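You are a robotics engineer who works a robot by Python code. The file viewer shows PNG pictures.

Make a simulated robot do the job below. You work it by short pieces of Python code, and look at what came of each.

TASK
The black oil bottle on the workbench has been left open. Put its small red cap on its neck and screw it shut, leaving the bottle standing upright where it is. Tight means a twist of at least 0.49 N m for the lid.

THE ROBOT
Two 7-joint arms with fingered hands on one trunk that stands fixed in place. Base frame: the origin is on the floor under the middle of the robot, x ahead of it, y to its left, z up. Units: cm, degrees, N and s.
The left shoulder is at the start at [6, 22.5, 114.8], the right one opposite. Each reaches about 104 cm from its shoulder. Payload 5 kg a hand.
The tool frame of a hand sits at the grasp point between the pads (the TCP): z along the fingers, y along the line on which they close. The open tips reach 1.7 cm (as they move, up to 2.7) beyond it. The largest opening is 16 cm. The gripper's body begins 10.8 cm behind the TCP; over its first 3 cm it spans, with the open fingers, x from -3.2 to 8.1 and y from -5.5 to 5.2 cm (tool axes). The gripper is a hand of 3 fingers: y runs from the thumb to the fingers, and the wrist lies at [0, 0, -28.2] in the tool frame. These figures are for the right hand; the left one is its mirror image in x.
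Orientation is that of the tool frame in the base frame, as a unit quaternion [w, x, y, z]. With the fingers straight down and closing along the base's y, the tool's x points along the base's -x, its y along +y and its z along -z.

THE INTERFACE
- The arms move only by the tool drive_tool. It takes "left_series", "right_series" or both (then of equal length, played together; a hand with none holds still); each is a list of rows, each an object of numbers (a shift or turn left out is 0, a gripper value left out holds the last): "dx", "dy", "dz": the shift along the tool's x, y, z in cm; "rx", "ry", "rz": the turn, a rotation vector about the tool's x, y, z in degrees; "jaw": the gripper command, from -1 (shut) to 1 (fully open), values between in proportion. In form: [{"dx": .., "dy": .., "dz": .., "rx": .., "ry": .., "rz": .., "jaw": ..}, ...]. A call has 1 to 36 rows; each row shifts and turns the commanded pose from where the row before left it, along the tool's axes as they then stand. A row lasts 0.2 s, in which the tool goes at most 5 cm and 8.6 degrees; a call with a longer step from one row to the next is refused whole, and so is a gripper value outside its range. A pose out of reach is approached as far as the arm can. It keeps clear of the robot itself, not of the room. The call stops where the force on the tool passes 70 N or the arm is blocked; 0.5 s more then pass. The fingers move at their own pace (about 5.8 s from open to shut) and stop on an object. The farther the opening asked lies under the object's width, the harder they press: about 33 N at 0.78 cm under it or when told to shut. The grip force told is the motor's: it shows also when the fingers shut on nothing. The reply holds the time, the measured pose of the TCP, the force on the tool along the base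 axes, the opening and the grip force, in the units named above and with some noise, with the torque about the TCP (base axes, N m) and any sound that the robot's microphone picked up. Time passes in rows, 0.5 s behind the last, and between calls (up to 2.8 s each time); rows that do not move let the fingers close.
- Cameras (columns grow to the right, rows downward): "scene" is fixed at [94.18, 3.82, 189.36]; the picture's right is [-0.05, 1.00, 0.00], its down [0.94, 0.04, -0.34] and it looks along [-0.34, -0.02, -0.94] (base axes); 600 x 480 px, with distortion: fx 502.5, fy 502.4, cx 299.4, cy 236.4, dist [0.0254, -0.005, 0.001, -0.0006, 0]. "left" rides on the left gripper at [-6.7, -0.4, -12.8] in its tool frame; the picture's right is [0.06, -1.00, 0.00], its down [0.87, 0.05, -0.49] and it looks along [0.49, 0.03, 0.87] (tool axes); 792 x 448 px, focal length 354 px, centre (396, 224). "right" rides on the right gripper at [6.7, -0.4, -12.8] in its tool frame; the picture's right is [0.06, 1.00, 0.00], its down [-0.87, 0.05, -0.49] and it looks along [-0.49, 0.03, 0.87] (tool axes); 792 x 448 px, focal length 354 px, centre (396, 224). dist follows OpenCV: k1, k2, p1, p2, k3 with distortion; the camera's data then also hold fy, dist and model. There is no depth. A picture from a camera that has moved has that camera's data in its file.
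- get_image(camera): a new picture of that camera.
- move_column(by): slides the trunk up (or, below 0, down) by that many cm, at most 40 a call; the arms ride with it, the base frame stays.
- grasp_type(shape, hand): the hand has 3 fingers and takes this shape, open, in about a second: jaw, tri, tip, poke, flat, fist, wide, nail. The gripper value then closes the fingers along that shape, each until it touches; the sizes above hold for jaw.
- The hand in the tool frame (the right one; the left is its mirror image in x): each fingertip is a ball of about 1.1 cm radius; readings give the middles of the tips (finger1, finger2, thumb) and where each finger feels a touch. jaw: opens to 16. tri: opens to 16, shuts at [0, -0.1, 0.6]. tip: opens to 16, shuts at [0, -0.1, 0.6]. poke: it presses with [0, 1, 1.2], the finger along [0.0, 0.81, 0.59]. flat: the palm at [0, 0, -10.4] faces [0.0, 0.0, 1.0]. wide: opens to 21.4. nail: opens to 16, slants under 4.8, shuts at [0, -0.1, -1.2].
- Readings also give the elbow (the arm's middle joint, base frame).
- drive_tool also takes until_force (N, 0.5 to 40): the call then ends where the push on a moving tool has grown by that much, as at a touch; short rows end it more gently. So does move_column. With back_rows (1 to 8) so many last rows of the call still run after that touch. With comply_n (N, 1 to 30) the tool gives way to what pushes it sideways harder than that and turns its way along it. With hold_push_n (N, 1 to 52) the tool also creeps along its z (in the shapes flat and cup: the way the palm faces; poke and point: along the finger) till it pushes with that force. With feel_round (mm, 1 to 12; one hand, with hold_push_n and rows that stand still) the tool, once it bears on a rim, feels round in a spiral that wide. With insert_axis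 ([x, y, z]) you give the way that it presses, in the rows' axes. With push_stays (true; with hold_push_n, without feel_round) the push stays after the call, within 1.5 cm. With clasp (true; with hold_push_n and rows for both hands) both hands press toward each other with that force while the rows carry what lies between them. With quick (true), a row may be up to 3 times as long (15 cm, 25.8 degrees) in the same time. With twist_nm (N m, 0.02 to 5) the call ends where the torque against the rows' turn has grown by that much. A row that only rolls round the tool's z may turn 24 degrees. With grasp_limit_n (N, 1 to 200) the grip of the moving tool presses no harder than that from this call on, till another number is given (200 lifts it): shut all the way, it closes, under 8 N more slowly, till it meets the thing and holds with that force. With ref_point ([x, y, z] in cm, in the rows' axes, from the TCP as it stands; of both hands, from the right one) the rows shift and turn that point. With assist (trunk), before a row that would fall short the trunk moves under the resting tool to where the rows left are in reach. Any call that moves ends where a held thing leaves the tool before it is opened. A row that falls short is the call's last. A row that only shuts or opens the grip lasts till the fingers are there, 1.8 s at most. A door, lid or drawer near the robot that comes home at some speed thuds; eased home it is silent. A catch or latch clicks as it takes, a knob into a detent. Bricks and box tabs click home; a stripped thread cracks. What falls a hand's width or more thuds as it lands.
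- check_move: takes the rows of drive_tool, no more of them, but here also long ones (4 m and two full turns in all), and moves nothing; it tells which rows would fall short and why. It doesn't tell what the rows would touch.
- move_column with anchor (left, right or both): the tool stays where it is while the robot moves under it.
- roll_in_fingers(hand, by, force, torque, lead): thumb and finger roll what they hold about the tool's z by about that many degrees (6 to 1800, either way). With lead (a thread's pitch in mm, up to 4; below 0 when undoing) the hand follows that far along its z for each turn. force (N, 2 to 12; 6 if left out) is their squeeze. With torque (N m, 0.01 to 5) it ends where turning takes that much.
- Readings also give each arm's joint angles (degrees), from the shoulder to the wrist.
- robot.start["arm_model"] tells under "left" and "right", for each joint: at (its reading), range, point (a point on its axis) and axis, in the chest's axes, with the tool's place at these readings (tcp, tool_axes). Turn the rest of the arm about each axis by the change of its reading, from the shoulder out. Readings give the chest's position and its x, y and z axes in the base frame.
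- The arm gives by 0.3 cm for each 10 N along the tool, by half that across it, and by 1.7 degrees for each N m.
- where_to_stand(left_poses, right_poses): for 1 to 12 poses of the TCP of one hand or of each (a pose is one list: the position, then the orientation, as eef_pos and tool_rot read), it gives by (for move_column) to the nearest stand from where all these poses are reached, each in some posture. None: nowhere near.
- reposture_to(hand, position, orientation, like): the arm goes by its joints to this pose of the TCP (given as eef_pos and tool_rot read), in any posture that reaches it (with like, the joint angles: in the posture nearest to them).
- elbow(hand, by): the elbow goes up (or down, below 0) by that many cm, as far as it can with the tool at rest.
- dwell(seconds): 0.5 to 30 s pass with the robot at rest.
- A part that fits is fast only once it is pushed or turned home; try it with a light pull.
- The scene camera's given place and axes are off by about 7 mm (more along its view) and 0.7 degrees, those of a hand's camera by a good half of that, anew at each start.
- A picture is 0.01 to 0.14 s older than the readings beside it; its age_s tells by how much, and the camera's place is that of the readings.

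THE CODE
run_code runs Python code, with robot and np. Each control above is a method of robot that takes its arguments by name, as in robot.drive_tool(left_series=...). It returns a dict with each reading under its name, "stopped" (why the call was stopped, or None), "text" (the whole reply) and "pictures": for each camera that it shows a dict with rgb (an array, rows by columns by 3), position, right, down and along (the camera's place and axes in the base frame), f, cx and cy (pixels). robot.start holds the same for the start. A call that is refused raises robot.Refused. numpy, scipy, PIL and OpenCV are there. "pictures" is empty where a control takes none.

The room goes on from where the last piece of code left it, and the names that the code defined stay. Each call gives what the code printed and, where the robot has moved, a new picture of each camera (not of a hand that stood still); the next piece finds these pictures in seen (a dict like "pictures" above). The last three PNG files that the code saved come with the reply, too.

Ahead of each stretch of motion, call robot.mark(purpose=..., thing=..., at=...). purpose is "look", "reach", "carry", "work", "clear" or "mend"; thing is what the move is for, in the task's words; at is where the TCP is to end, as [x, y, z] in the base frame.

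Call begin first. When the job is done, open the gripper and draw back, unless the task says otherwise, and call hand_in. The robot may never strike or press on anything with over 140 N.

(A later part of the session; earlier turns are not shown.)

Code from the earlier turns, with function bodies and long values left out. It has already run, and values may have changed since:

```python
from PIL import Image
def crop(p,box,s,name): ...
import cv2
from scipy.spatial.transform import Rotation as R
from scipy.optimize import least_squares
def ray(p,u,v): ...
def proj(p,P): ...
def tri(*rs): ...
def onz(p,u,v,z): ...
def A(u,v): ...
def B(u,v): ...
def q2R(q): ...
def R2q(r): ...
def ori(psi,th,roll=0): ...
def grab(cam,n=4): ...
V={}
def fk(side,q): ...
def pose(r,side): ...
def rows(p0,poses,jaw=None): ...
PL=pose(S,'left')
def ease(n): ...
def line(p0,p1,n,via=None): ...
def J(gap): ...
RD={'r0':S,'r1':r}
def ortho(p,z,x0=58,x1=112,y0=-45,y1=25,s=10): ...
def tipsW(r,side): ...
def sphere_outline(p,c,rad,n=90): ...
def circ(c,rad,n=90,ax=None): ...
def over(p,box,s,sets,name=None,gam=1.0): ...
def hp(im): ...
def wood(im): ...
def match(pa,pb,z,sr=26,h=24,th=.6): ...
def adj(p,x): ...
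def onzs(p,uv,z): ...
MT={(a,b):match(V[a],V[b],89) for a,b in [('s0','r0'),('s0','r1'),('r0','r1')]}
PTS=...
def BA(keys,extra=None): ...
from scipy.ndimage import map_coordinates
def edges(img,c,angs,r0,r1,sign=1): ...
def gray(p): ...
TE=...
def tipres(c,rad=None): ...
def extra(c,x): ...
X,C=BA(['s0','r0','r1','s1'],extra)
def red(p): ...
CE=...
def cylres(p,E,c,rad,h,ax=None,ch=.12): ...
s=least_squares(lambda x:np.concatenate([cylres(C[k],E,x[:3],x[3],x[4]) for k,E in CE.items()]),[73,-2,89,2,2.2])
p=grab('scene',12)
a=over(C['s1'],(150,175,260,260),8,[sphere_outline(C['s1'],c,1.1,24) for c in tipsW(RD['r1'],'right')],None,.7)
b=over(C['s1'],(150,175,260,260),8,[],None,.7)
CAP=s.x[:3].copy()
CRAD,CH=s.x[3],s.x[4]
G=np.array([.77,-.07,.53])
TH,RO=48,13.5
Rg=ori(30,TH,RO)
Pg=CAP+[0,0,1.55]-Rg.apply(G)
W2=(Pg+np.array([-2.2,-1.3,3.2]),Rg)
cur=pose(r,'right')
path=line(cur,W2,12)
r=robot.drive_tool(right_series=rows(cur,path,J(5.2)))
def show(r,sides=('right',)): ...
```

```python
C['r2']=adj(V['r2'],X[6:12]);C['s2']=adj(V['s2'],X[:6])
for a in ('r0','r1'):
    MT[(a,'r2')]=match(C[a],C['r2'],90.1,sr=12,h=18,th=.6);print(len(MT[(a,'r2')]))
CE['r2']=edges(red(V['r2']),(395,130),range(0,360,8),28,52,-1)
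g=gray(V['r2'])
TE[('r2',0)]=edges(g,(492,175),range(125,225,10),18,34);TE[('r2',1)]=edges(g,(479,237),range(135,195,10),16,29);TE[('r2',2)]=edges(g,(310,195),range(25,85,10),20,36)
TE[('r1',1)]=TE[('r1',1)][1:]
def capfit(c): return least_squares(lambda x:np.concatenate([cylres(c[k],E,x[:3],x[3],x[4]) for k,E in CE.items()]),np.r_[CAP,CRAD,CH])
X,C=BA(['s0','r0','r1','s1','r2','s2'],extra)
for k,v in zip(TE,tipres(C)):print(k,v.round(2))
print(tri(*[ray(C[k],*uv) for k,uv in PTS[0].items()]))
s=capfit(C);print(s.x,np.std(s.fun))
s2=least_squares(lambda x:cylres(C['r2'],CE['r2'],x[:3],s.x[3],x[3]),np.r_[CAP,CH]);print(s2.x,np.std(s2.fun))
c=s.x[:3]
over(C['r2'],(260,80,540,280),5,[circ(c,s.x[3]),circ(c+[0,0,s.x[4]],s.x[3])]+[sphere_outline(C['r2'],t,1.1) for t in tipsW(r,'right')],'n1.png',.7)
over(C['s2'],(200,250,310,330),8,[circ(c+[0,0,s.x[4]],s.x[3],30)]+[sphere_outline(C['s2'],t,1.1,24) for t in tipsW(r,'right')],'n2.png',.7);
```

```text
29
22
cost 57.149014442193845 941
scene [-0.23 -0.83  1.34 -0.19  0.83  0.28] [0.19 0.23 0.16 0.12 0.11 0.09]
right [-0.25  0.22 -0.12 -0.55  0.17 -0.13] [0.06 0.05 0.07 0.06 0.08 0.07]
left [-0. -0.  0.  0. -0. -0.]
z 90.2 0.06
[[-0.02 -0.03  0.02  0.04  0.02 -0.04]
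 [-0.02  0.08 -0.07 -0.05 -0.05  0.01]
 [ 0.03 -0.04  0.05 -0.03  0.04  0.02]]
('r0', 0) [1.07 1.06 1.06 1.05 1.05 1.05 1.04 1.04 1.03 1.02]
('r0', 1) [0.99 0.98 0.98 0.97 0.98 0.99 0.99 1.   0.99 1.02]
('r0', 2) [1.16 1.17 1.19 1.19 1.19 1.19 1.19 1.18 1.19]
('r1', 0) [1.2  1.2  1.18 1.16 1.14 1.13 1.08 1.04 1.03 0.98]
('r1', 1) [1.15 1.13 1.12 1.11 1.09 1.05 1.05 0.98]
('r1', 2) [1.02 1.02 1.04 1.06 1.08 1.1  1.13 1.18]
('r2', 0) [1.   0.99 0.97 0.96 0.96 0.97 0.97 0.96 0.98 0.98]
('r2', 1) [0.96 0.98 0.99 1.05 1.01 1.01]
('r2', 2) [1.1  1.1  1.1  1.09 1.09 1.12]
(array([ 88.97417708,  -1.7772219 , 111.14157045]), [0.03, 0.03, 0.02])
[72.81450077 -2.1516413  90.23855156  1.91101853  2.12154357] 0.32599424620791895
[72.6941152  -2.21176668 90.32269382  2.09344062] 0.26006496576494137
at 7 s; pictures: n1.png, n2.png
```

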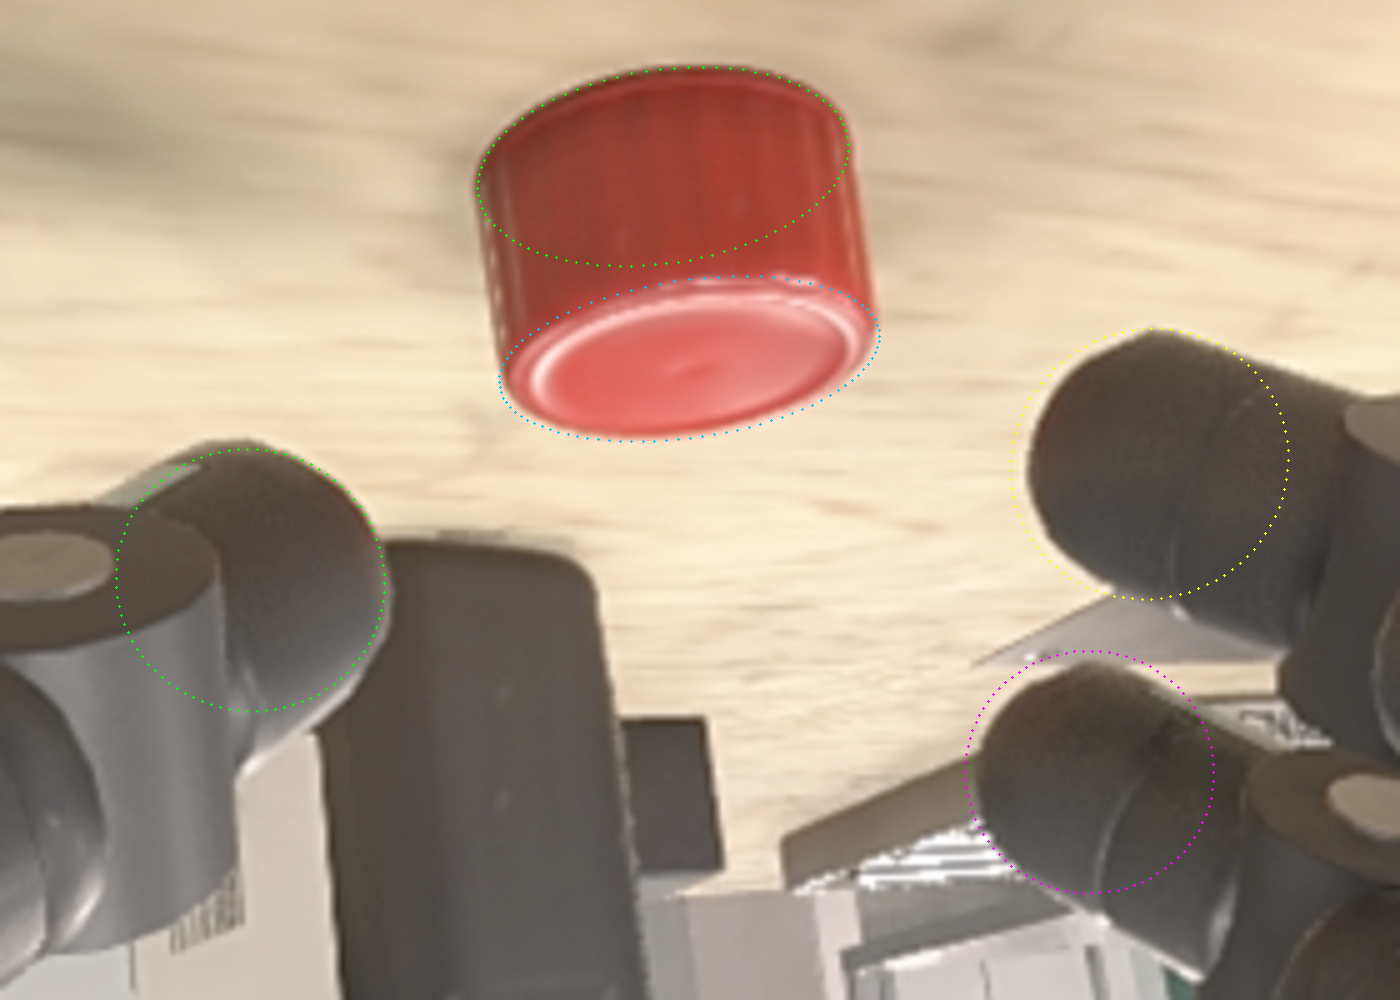

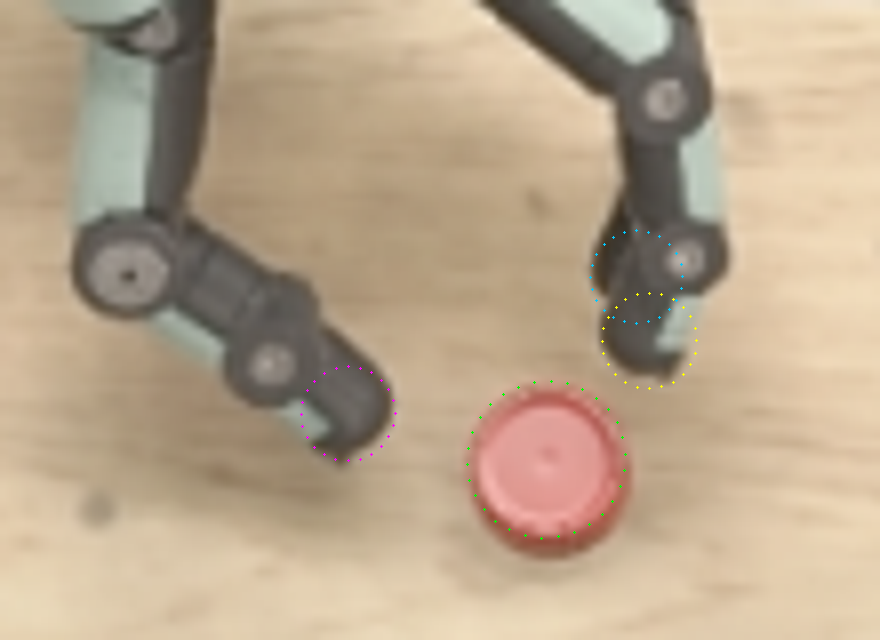

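```python
CRAD,CH=s.x[3],s.x[4]
CAP=np.array([72.9,-2.15,90.27]);G=np.array([.77,-.02,.53])
Pg=CAP+[0,0,1.5]-Rg.apply(G)
cur=pose(r,'right')
r=robot.drive_tool(right_series=rows(cur,line(cur,(Pg,Rg),8)),until_force=3)
show(r);print(Pg,tipsW(r,'right').round(2))
RD['r3']=r;V['r3']=grab('right');V['s3']=grab('scene')
C['r3']=adj(V['r3'],X[6:12]);C['s3']=adj(V['s3'],X[:6])
over(C['r3'],(260,100,540,280),5,[circ(c,s.x[3]),circ(c+[0,0,s.x[4]],s.x[3])]+[sphere_outline(C['r3'],t,1.1) for t in tipsW(r,'right')],'n1.png',.7)
over(C['s3'],(220,265,320,345),8,[circ(c+[0,0,s.x[4]],s.x[3],30)]+[sphere_outline(C['s3'],t,1.1,24) for t in tipsW(r,'right')],'n2.png',.7);
```

```text
time_s: 9.1
right_eef_pos: [73.04, -2.41, 92.71]
right_tool_rot: [0.377, -0.128, 0.905, 0.148]
right_wrist_force: [0.0, 0.2, -0.4]
right_moment: [-0.03, 0.03, 0.0]
right_finger_gap: 5.15
right_grasp_force: 0.1
right_shape: tip
right_fingertips: [[1.49, 3.59, 0.58], [-1.51, 3.65, 0.64], [0.02, -3.79, 0.46]]
right_joint angles: [-18.5, 47.7, -11.7, 109.8, -13.6, -22.1, -73.8]
right_elbow: [36.84, -21.99, 140.72]
right joints allow a turn about the tool's z of: [360.0, -230.0]
trunk travel left (down, up): [-53.6, 5.4]
chest position: [0.04, -0.16, 114.89]
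[73.07563385 -2.23370263 92.68451989] [[71.16  0.94 91.86]
 [73.23  1.38 93.99]
 [74.62 -5.74 91.74]]
at 9 s; pictures: scene, right, n1.png, n2.png
```

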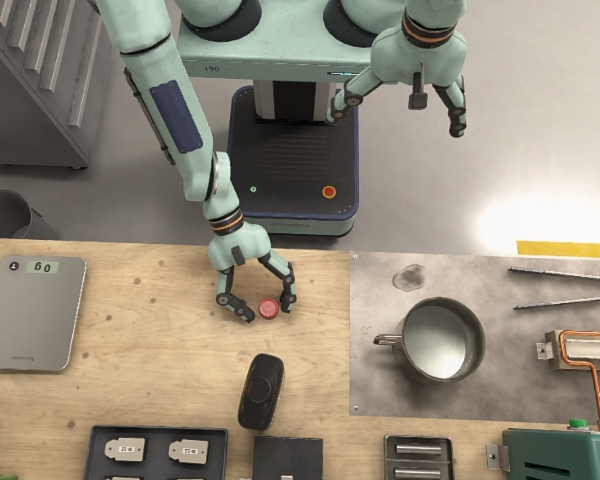

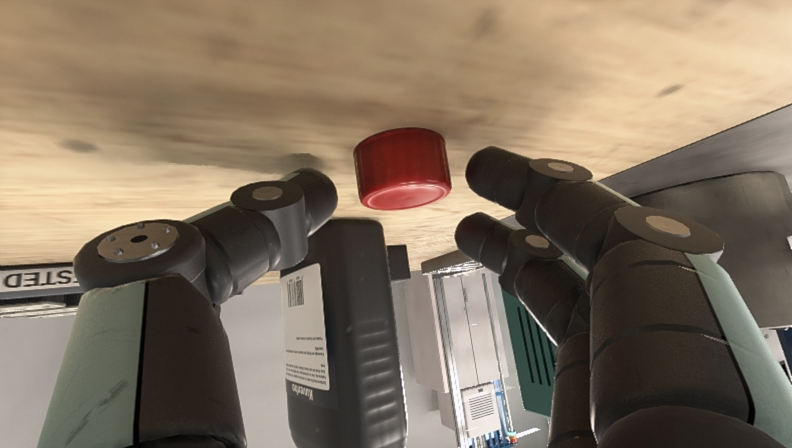

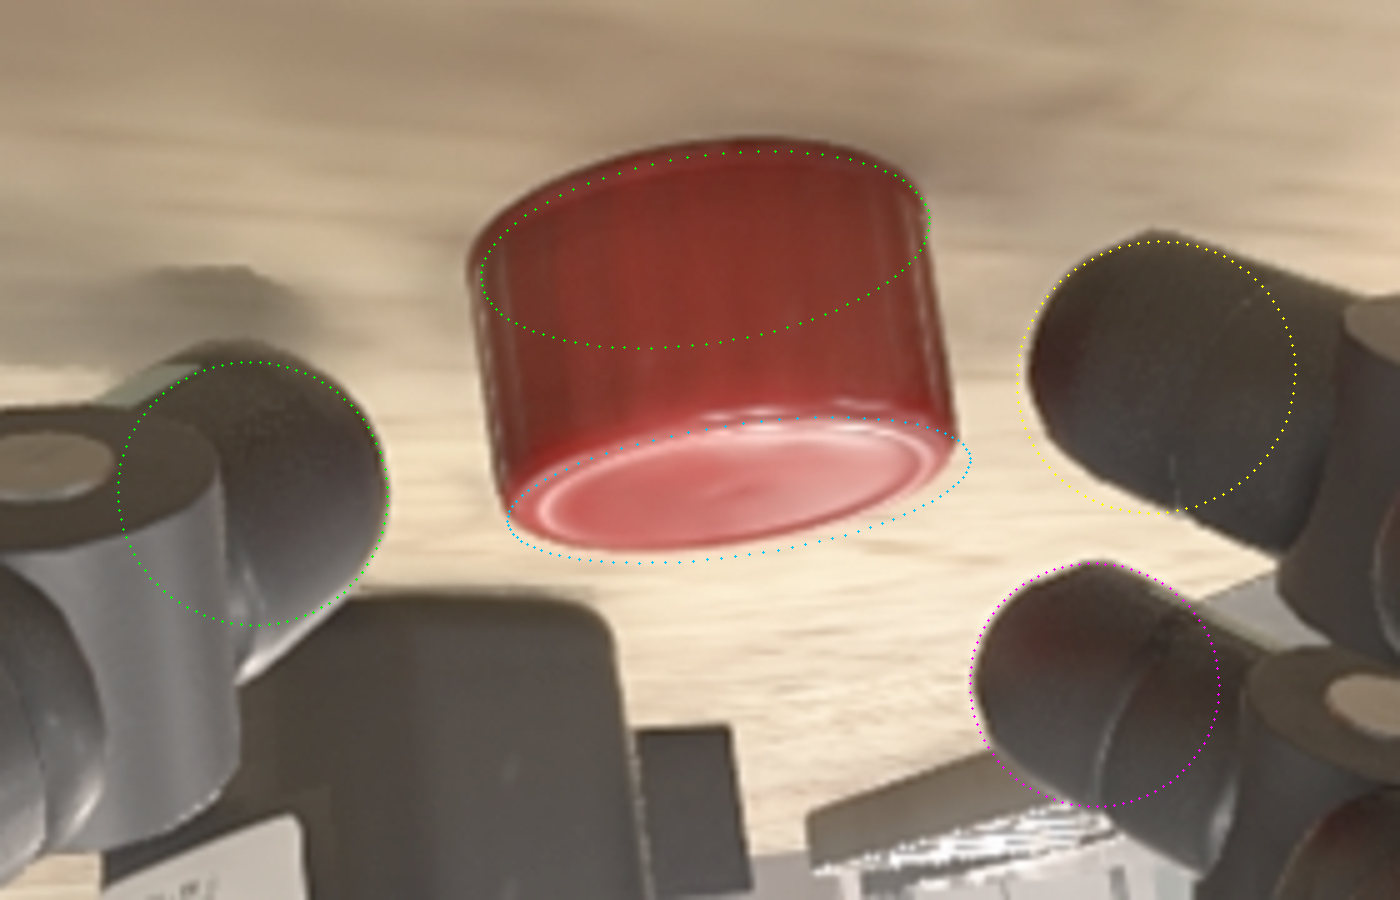

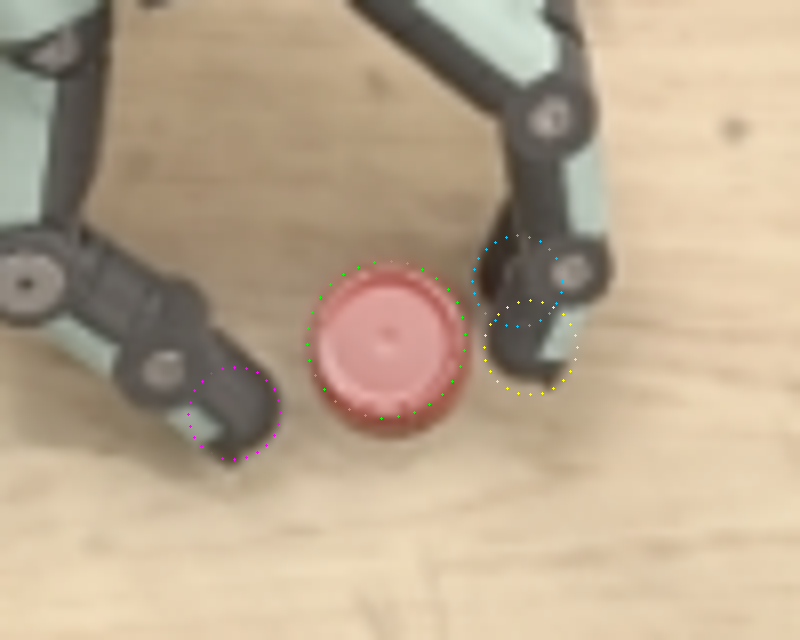

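```python
cur=(Pg,Rg)
d=np.array([.06,.08,-.1])
rr=rows(cur,[(Pg+d,Rg)],J(2.9))+[{'jaw':J(2.9)}]
r=robot.drive_tool(right_series=rr,grasp_limit_n=12)
CR=(Pg+d,Rg)
show(r);print(tipsW(r,'right').round(2))
def snap(k,r):
    RD['r'+k]=r;V['r'+k]=grab('right');V['s'+k]=grab('scene')
    C['r'+k]=adj(V['r'+k],X[6:12]);C['s'+k]=adj(V['s'+k],X[:6])
snap('4',r)
over(C['r4'],(260,100,540,280),5,[circ(c,s.x[3]),circ(c+[0,0,s.x[4]],s.x[3])]+[sphere_outline(C['r4'],t,1.1) for t in tipsW(r,'right')],'n1.png',.7)
over(C['s4'],(220,265,320,345),8,[circ(c+[0,0,s.x[4]],s.x[3],30)]+[sphere_outline(C['s4'],t,1.1,24) for t in tipsW(r,'right')],'n2.png',.7);
```

```text
time_s: 10.0
right_eef_pos: [73.09, -2.34, 92.41]
right_tool_rot: [0.377, -0.128, 0.905, 0.148]
right_wrist_force: [0.6, 0.3, -0.6]
right_moment: [0.01, -0.02, 0.01]
right_finger_gap: 3.6
right_grasp_force: 11.6
right_shape: tip
right_fingertips: [[1.56, 2.89, 0.6], [-1.49, 2.67, 0.63], [-0.02, -2.86, 0.45]]
right_touch: [[1.21, 2.01, 0.68], -, [0.2, -1.75, 0.46]]
right_joint angles: [-18.6, 47.9, -11.8, 109.7, -13.5, -22.2, -73.8]
right_elbow: [36.85, -21.68, 140.45]
right joints allow a turn about the tool's z of: [360.0, -230.0]
trunk travel left (down, up): [-53.6, 5.4]
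chest position: [0.04, -0.17, 114.89]
[[71.42  0.36 91.38]
 [73.6   0.53 93.52]
 [74.38 -4.81 91.63]]
at 10 s; pictures: scene, right, n1.png, n2.png
```

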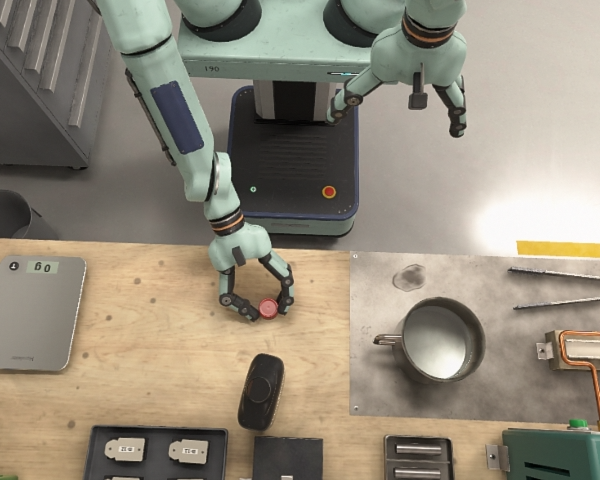

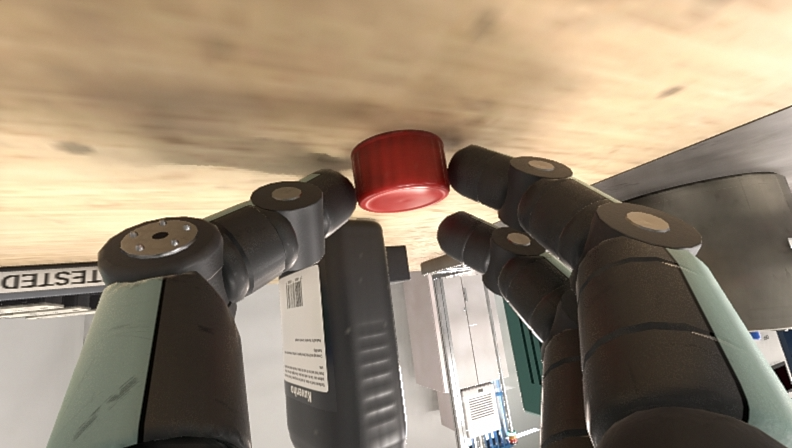

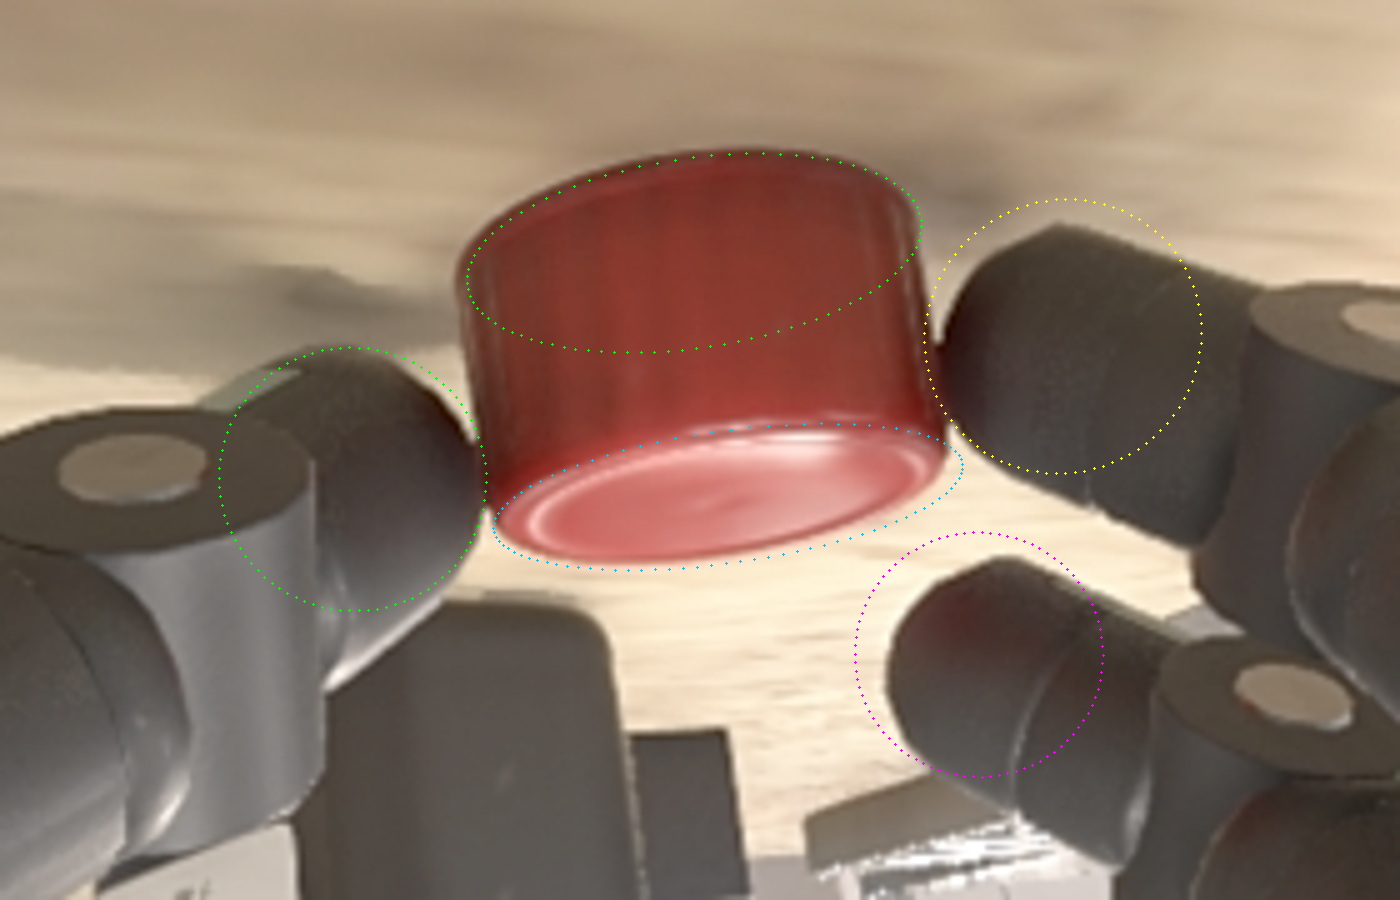

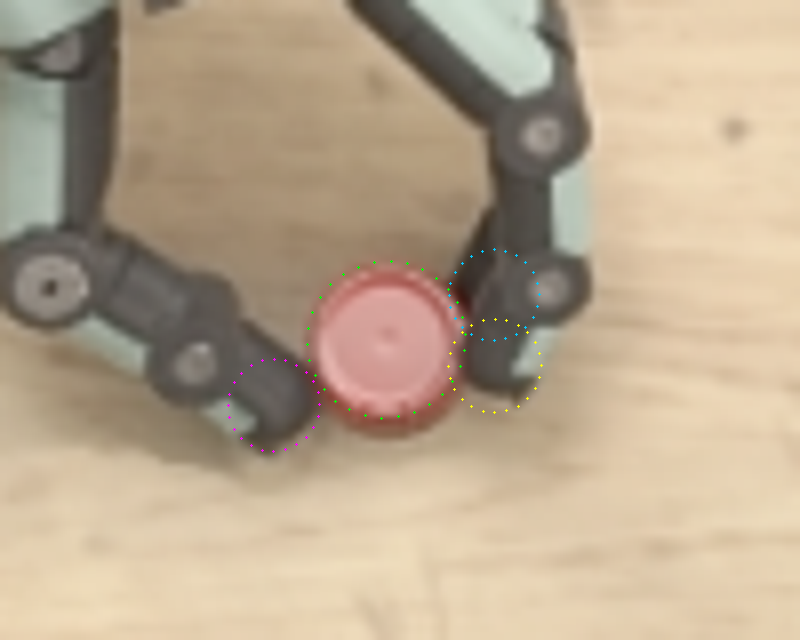

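```python
NECK=np.array([88.97,-1.77,111.14]);BA_=-12.3;bu=np.array([np.cos(np.radians(BA_)),np.sin(np.radians(BA_)),0])
G=np.array([.72,.05,.55])
def at(c,psi,th=TH,ro=RO,g=None):
    q=ori(psi,th,ro);return (np.array(c,float)-q.apply(G if g is None else g),q)
up=np.array([0,0,5.])
R0=(CR[0]+up,CR[1]);L0=(PL[0]+up,PL[1])
R5=at([86,-2.8,116],26)
RL=ori(BA_,78);LG=(np.r_[NECK[:2],98]-1.0*bu,RL);L5=(LG[0]-11*bu+[0,0,1.5],RL)
n=18
pr=line(R0,R5,13,via=[75,-2.5,116])+[R5]*5;pl=line(L0,L5,n,via=[62,7,104])
def balls(P,side,gap):
    m=1 if side=='right' else -1;y=gap/2+1.1
    b=[(1.5,y,.6,1.5),(-1.5,y,.6,1.5),(0,-y,.5,1.5),(1.5,y+2.5,-4,1.7),(-1.5,y+2.5,-4,1.7),(0,-y-2.5,-4,1.8),(0,4,-12,4),(0,-4,-12,4),(6.7*m,0,-12.8,2.5),(0,0,-20,4.5),(0,0,-28,6)]
    b=np.array(b);return P[0]+P[1].apply(b[:,:3]),b[:,3]
def clear(Pr,Pl,gr,gl):
    a,ra=balls(Pr,'right',gr);b,rb=balls(Pl,'left',gl);return (np.linalg.norm(a[:,None]-b[None],axis=2)-ra[:,None]-rb[None]).min()
print([round(clear(a,b,4,max(9.5,16-.5*i)),1) for i,(a,b) in enumerate(zip(pr,pl))])
st=[at(NECK+[0,0,.3],p) for p in (58,45,30,15,0,-15,-30)]
print([round(clear(a,LG,4,6),1) for a in st])
print(robot.check_move(right_series=rows(CR,[R0]+pr+[at(NECK+[0,0,3],58)]+st),left_series=rows(PL,[L0]+pl+[LG]*8))['text'])
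```

```text
[np.float64(15.3), np.float64(12.9), np.float64(10.4), np.float64(8.4), np.float64(7.8), np.float64(7.4), np.float64(7.6), np.float64(7.4), np.float64(8.3), np.float64(9.8), np.float64(11.3), np.float64(12.4), np.float64(12.5), np.float64(12.2), np.float64(12.2), np.float64(12.2), np.float64(12.3), np.float64(12.4)]
[np.float64(5.5), np.float64(5.4), np.float64(5.8), np.float64(5.2), np.float64(4.1), np.float64(4.2), np.float64(5.4)]
right hand would fall short: row 27 (row 27: the arm would meet the other arm; short by 0.1 cm and 11.0 degrees; another posture of the arm reaches the last pose; with assist the robot looks for a place from which the rows are in reach)
left fingertips at the last pose, as now bent (base frame): [[90.8, 7.4, 99.5], [90.2, 7.5, 96.5], [86.5, -10.4, 98.0]]
right fingertips at the last pose, as now bent (base frame): [[90.3, 0.6, 111.2], [91.5, -1.1, 113.4], [87.3, -4.5, 111.5]]
at 10 s; pictures: scene
```

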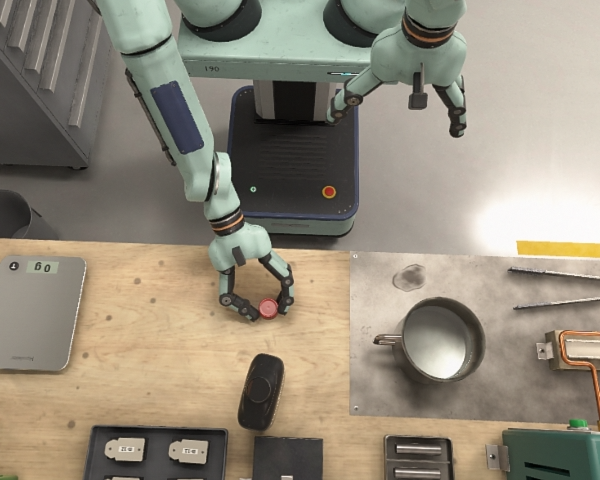

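```python
robot.mark(purpose='carry',thing='small red cap',at=[89.1,-1.8,112.3])
r=robot.move_column(by=5)
print(r['right_eef_pos'],r['left_eef_pos'],r['right_grasp_force'],r.get('right_touch'),r['stopped'])
if r['stopped'] is None and r['right_grasp_force']>5:
    r=robot.drive_tool(right_series=rows(R0,pr),left_series=rows(L0,pl,J(9)))
    CR,CL=R5,L5
show(r,('left','right'));print(R5[0],L5[0])
snap('5',r);V['l5']=grab('left');RD['l5']=r
```

```text
[73.06, -2.2, 97.47] [50.42, 17.17, 129.46] 11.2 [[1.17, 2.23, 0.72], None, [0.2, -1.63, 0.41]] None
time_s: 16.8
left_eef_pos: [77.3, 0.95, 99.46]
left_tool_rot: [0.627, 0.082, 0.772, -0.068]
left_wrist_force: [0.0, -0.4, 1.0]
left_moment: [-0.02, 0.0, 0.04]
left_finger_gap: 9.09
left_grasp_force: 0.1
left_shape: jaw
left_fingertips: [[-1.49, 5.47, 0.62], [1.55, 5.5, 0.66], [0.0, -5.74, 0.45]]
left_joint angles: [-56.3, 85.3, -55.6, 111.1, 29.5, -70.2, 148.8]
left_elbow: [31.15, -6.99, 131.7]
right_eef_pos: [85.93, -3.32, 116.98]
right_tool_rot: [0.385, -0.098, 0.908, 0.135]
right_wrist_force: [0.7, 0.8, 0.1]
right_moment: [0.02, 0.02, -0.02]
right_finger_gap: 3.13
right_grasp_force: 7.2
right_shape: tip
right_fingertips: [[1.43, 2.81, 0.56], [-1.52, 2.37, 0.63], [-0.06, -2.8, 0.52]]
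right_touch: [[1.18, 1.97, 0.73], -, [0.13, -1.8, 0.6]]
right_joint angles: [-13.5, 43.7, 0.6, 77.2, -23.9, 20.4, -85.7]
right_elbow: [35.91, -24.82, 146.82]
left joints allow a turn about the tool's z of: [360.0, -180.0]
right joints allow a turn about the tool's z of: [280.0, -110.0]
trunk travel left (down, up): [-58.6, 0.4]
chest position: [-0.03, 0.01, 119.72]
[ 86.14166243  -2.97200652 116.87962805] [77.24545311  0.78636464 99.5       ]
at 17 s; pictures: scene, right, left
```

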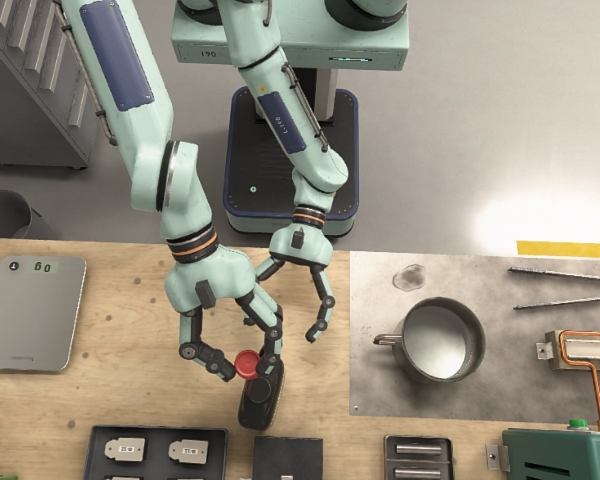

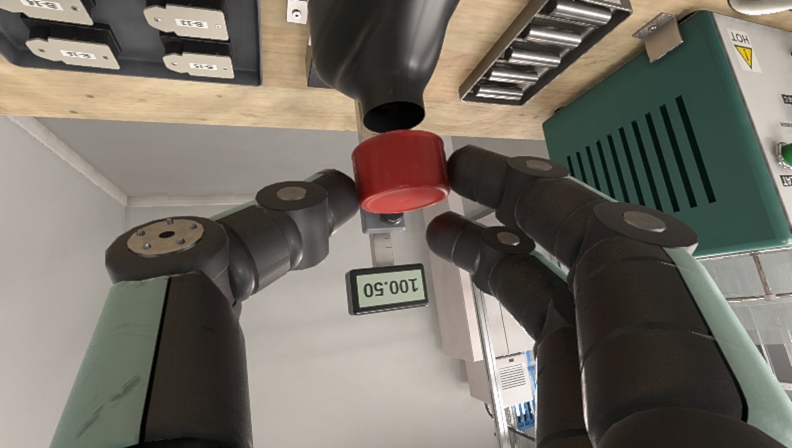

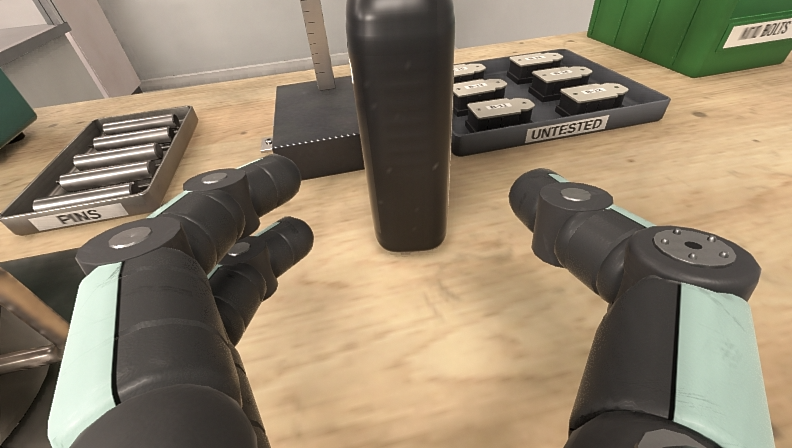

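```python
def ikfam(side,q0,steps):
    q=np.array(q0,float);p0,r0,_=fk(side,q);out=[]
    for dq in steps:
        t=q[2]+dq
        def f(x):
            p,rr,_=fk(side,x);return np.r_[p-p0,30*(r0.inv()*rr).as_rotvec(),x[2]-t]
        q=least_squares(f,q).x;out.append(q)
    return out
ch=np.array(r['chest position'])
for q in ikfam('left',r['left_joint angles'],[8]*14):print(q.round(0),(fk('left',q)[2][3]+ch).round(1))
print(robot.check_move(right_series=rows(CR,[at(NECK+[0,0,3],58)]+st),left_series=rows(CL,[LG]*8))['text'])
```

```text
[-51.  78. -48. 111.  30. -72. 138.] [ 33.4  -2.9 134.9]
[-45.  73. -40. 111.  30. -74. 129.] [ 35.6   1.2 137.1]
[-38.  69. -32. 111.  30. -76. 121.] [ 37.4   5.4 138.3]
[-32.  65. -24. 111.  30. -77. 113.] [ 39.    9.4 138.8]
[-25.  63. -16. 111.  29. -78. 106.] [ 40.4  13.3 138.7]
[-19.  62.  -8. 111.  29. -79.  99.] [ 41.5  17.  138.1]
[-12.  62.   0. 111.  28. -80.  92.] [ 42.4  20.5 137. ]
[ -5.  62.   8. 111.  27. -81.  85.] [ 43.1  24.  135.5]
[  1.  64.  16. 111.  26. -81.  78.] [ 43.6  27.3 133.5]
[  8.  66.  24. 111.  25. -82.  70.] [ 43.9  30.5 130.9]
[ 14.  69.  32. 111.  23. -82.  62.] [ 43.9  33.6 127.8]
[ 21.  73.  40. 111.  22. -82.  53.] [ 43.6  36.3 123.9]
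[ 27.  79.  48. 111.  20. -81.  43.] [ 42.9  38.6 119.3]
[ 32.  86.  56. 111.  18. -80.  32.] [ 41.7  40.2 113.9]
every row is in reach
left fingertips at the last pose, as now bent (base frame): [[90.1, 3.8, 99.4], [89.5, 4.0, 96.5], [87.3, -7.0, 98.0]]
right fingertips at the last pose, as now bent (base frame): [[90.3, 0.6, 111.3], [91.4, -1.3, 113.4], [87.4, -4.4, 111.5]]
at 17 s; pictures: scene
```

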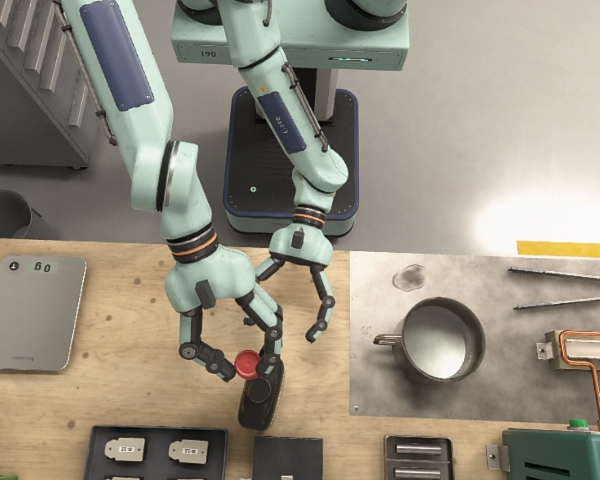

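```python
robot.mark(purpose='reach',thing='black oil bottle',at=LG[0].round(2).tolist())
r=robot.elbow(hand='left',by=7.3)
show(r,('left','right'))
print(robot.check_move(right_series=rows(CR,[at(NECK+[0,0,3],58)]+st))['text'])
snap('6',r);V['l6']=grab('left');RD['l6']=r
V['l6c']=V['l6']
bn=np.array([-bu[1],bu[0],0])
def bottle(z,a=6.0,b=2.85,c=None):
    t=np.linspace(0,2*np.pi,120);c=NECK if c is None else c
    return np.r_[c[:2],z]+np.outer(a*np.sign(np.cos(t))*np.abs(np.cos(t))**.45,bu)+np.outer(b*np.sign(np.sin(t))*np.abs(np.sin(t))**.45,bn)
over(V['l6'],(200,0,620,300),4,[bottle(90.2),bottle(98),bottle(106)]+[sphere_outline(V['l6'],t,1.1) for t in tipsW(r,'left')],'n1.png',.7)
over(C['r6'],(300,40,500,230),6,[circ(NECK,1.65)],'n2.png',.6);
```

```text
time_s: 18.5
left_eef_pos: [77.28, 0.9, 99.43]
left_tool_rot: [0.627, 0.082, 0.772, -0.068]
left_wrist_force: [0.0, -0.2, -0.9]
left_moment: [0.01, 0.01, 0.02]
left_finger_gap: 9.09
left_grasp_force: 0.0
left_shape: jaw
left_fingertips: [[-1.49, 5.47, 0.62], [1.55, 5.5, 0.66], [0.0, -5.74, 0.45]]
left_joint angles: [-38.0, 68.5, -31.0, 111.1, 30.2, -75.9, 119.9]
left_elbow: [37.79, 5.67, 138.64]
right_eef_pos: [85.92, -3.34, 116.98]
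right_tool_rot: [0.385, -0.098, 0.908, 0.135]
right_wrist_force: [-0.2, 1.3, -0.8]
right_moment: [0.0, -0.01, 0.04]
right_finger_gap: 3.02
right_grasp_force: 6.0
right_shape: tip
right_fingertips: [[1.43, 2.78, 0.63], [-1.47, 2.04, 0.47], [0.0, -2.7, 0.54]]
right_touch: [[1.16, 2.11, 0.65], -, [0.19, -1.66, 0.56]]
right_joint angles: [-13.5, 43.7, 0.6, 77.3, -23.9, 20.3, -85.7]
right_elbow: [35.91, -24.82, 146.82]
trunk travel left (down, up): [-58.6, 0.4]
chest position: [-0.03, -0.01, 119.76]
every row is in reach
right fingertips at the last pose, as now bent (base frame): [[90.4, 0.5, 111.2], [91.1, -1.5, 113.4], [87.5, -4.4, 111.5]]
at 19 s; pictures: scene, n1.png, n2.png
```

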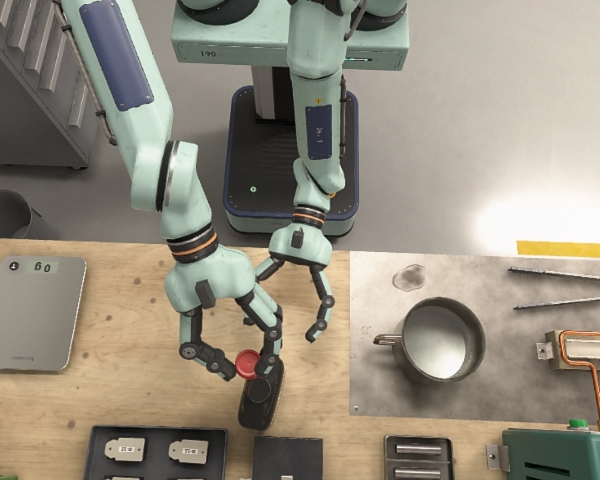

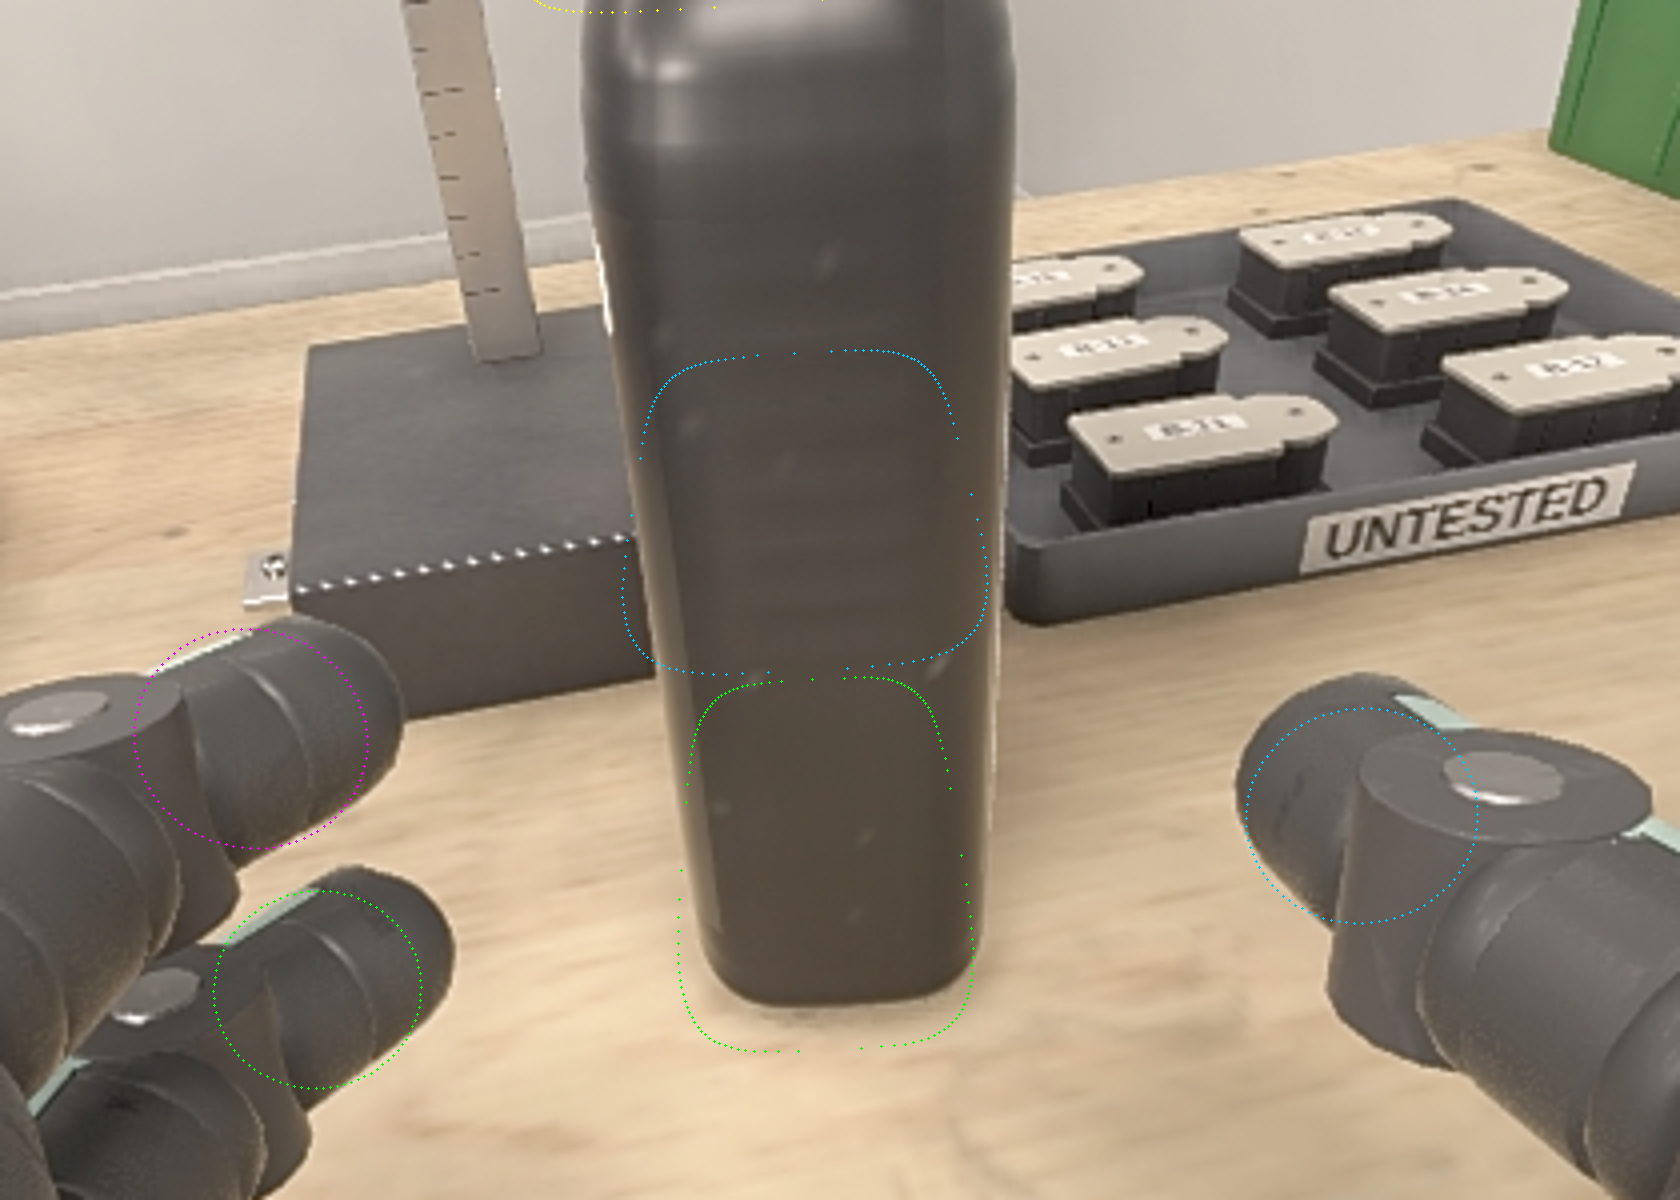

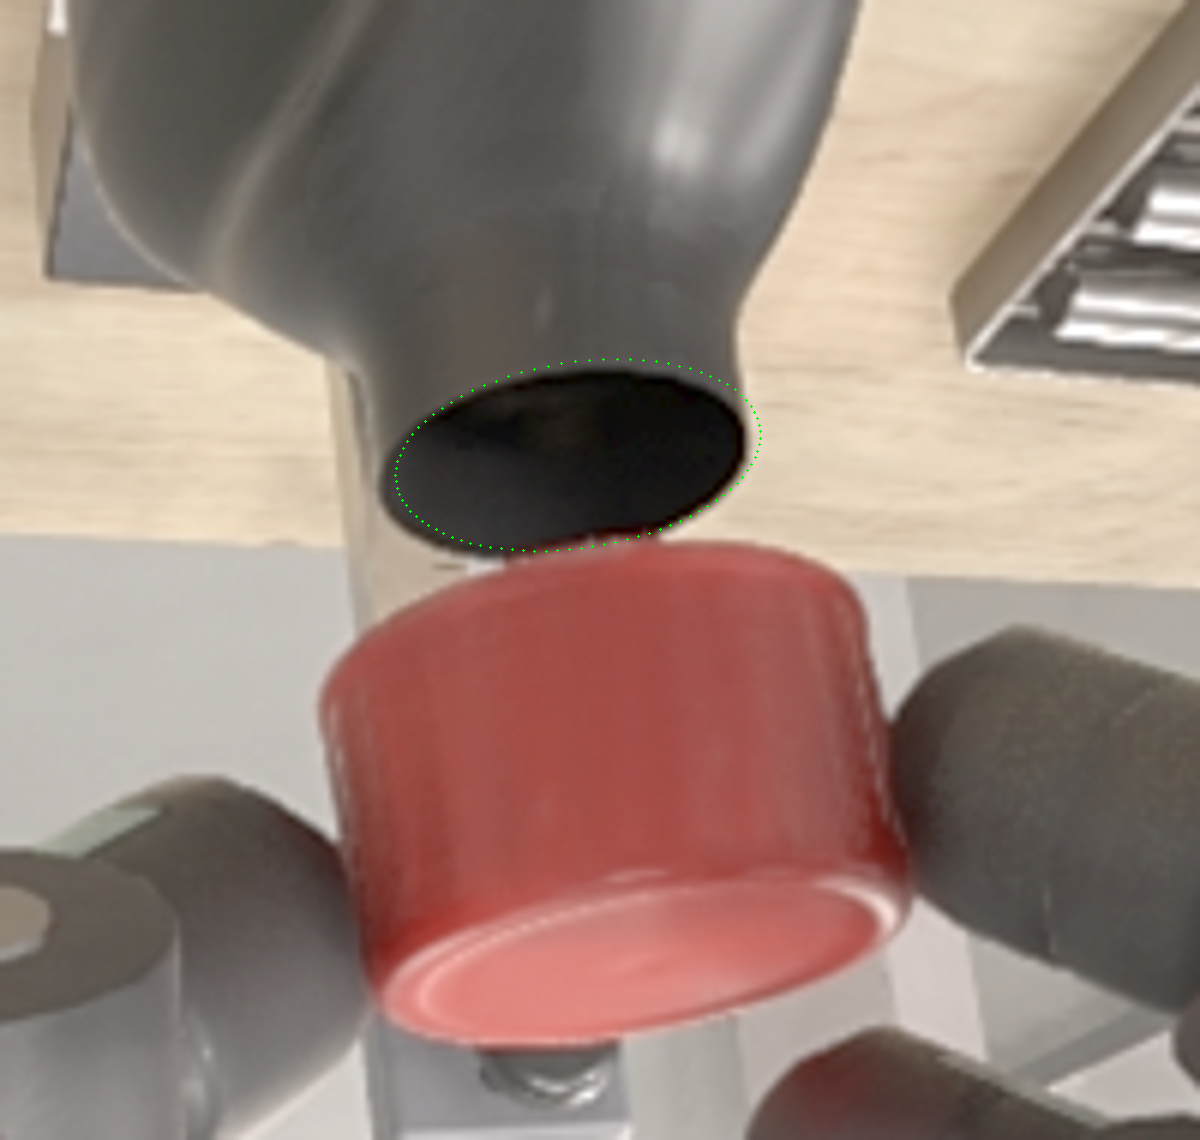

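```python
def camR(p): return R.from_matrix(np.c_[p['right'],p['down'],p['along']])
for k in ('r0','r1','r2','r3','r4','r5','r6'):
    p,q=pose(RD[k],'right');print(k,q.inv().apply(V[k]['position']-p).round(2),(q.inv()*camR(V[k])).as_euler('xyz',degrees=True).round(2))
def capedges(p,c=(400,170)): return edges(red(p),c,range(0,360,6),30,60,-1)
def cappose(p,E,c0):
    f=lambda x:cylres(p,E,x[:3],CRAD,CH,R.from_rotvec(np.radians([x[3],x[4],0])))
    s=least_squares(f,np.r_[c0,0,0],loss='soft_l1',f_scale=.4);return s.x,np.median(np.abs(s.fun))
for k in ('r3','r4','r5','r6'):
    p,q=pose(RD[k],'right');x,e=cappose(C[k],capedges(V[k]),p+q.apply(G)-[0,0,1.5]);print(k,x.round(2),round(e,2),'tool',q.inv().apply(x[:3]-p).round(2),'cam',camR(C[k]).inv().apply(x[:3]-C[k]['position']).round(2))
NE=edges(np.log(gray(V['r6'])+8),(393.5,116.5),list(range(-30,215,8)),10,36)
def circres(p,E,c,rad):
    from scipy.spatial import ConvexHull
    H=ConvexHull(proj(p,circ(c,rad,200)));return (E@H.equations[:,:2].T+H.equations[:,2]).max(1)
sn=least_squares(lambda x:circres(C['r6'],NE,np.r_[x[:2],111.14],x[2]),[89,-1.8,1.65],loss='soft_l1',f_scale=.3);print(sn.x,np.median(abs(sn.fun)))
Image.fromarray(np.hstack([over(C[k],(330,120,490,270),4,[],None,.6) for k in ('r4','r5','r6')])).save('n1.png')
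```

```text
r0 [  6.78  -0.4  -12.67] [-2.961e+01  6.000e-02  8.637e+01]
r1 [  6.99  -0.41 -12.62] [-2.953e+01 -3.000e-02  8.644e+01]
r2 [  6.81  -0.36 -12.95] [-29.38  -0.13  86.52]
r3 [  6.91  -0.44 -12.77] [-29.52   0.12  86.42]
r4 [  6.69  -0.35 -12.83] [-29.43   0.15  86.4 ]
r5 [  6.71  -0.43 -12.82] [-2.948e+01 -2.000e-02  8.647e+01]
r6 [  6.72  -0.44 -12.81] [-2.948e+01 -1.000e-02  8.648e+01]
r3 [72.69 -2.3  90.21 -0.53  0.3 ] 0.13 tool [ 2.03 -0.21  1.5 ] cam [ 0.11 -3.13 14.91]
r4 [ 7.280e+01 -2.240e+00  9.022e+01 -7.500e-01 -4.000e-02] 0.12 tool [ 1.76 -0.19  1.32] cam [ 0.02 -3.02 14.84]
r5 [ 85.77  -3.28 114.73  -1.09  -1.02] 0.23 tool [ 1.74 -0.3   1.41] cam [ 0.04 -3.03 14.92]
r6 [ 85.76  -3.26 114.74  -2.21  -1.92] 0.25 tool [ 1.73 -0.26  1.41] cam [ 0.09 -3.01 14.93]
[89.15660186 -1.85156619  1.66096712] 0.11850918039907299
at 19 s; pictures: n1.png
```

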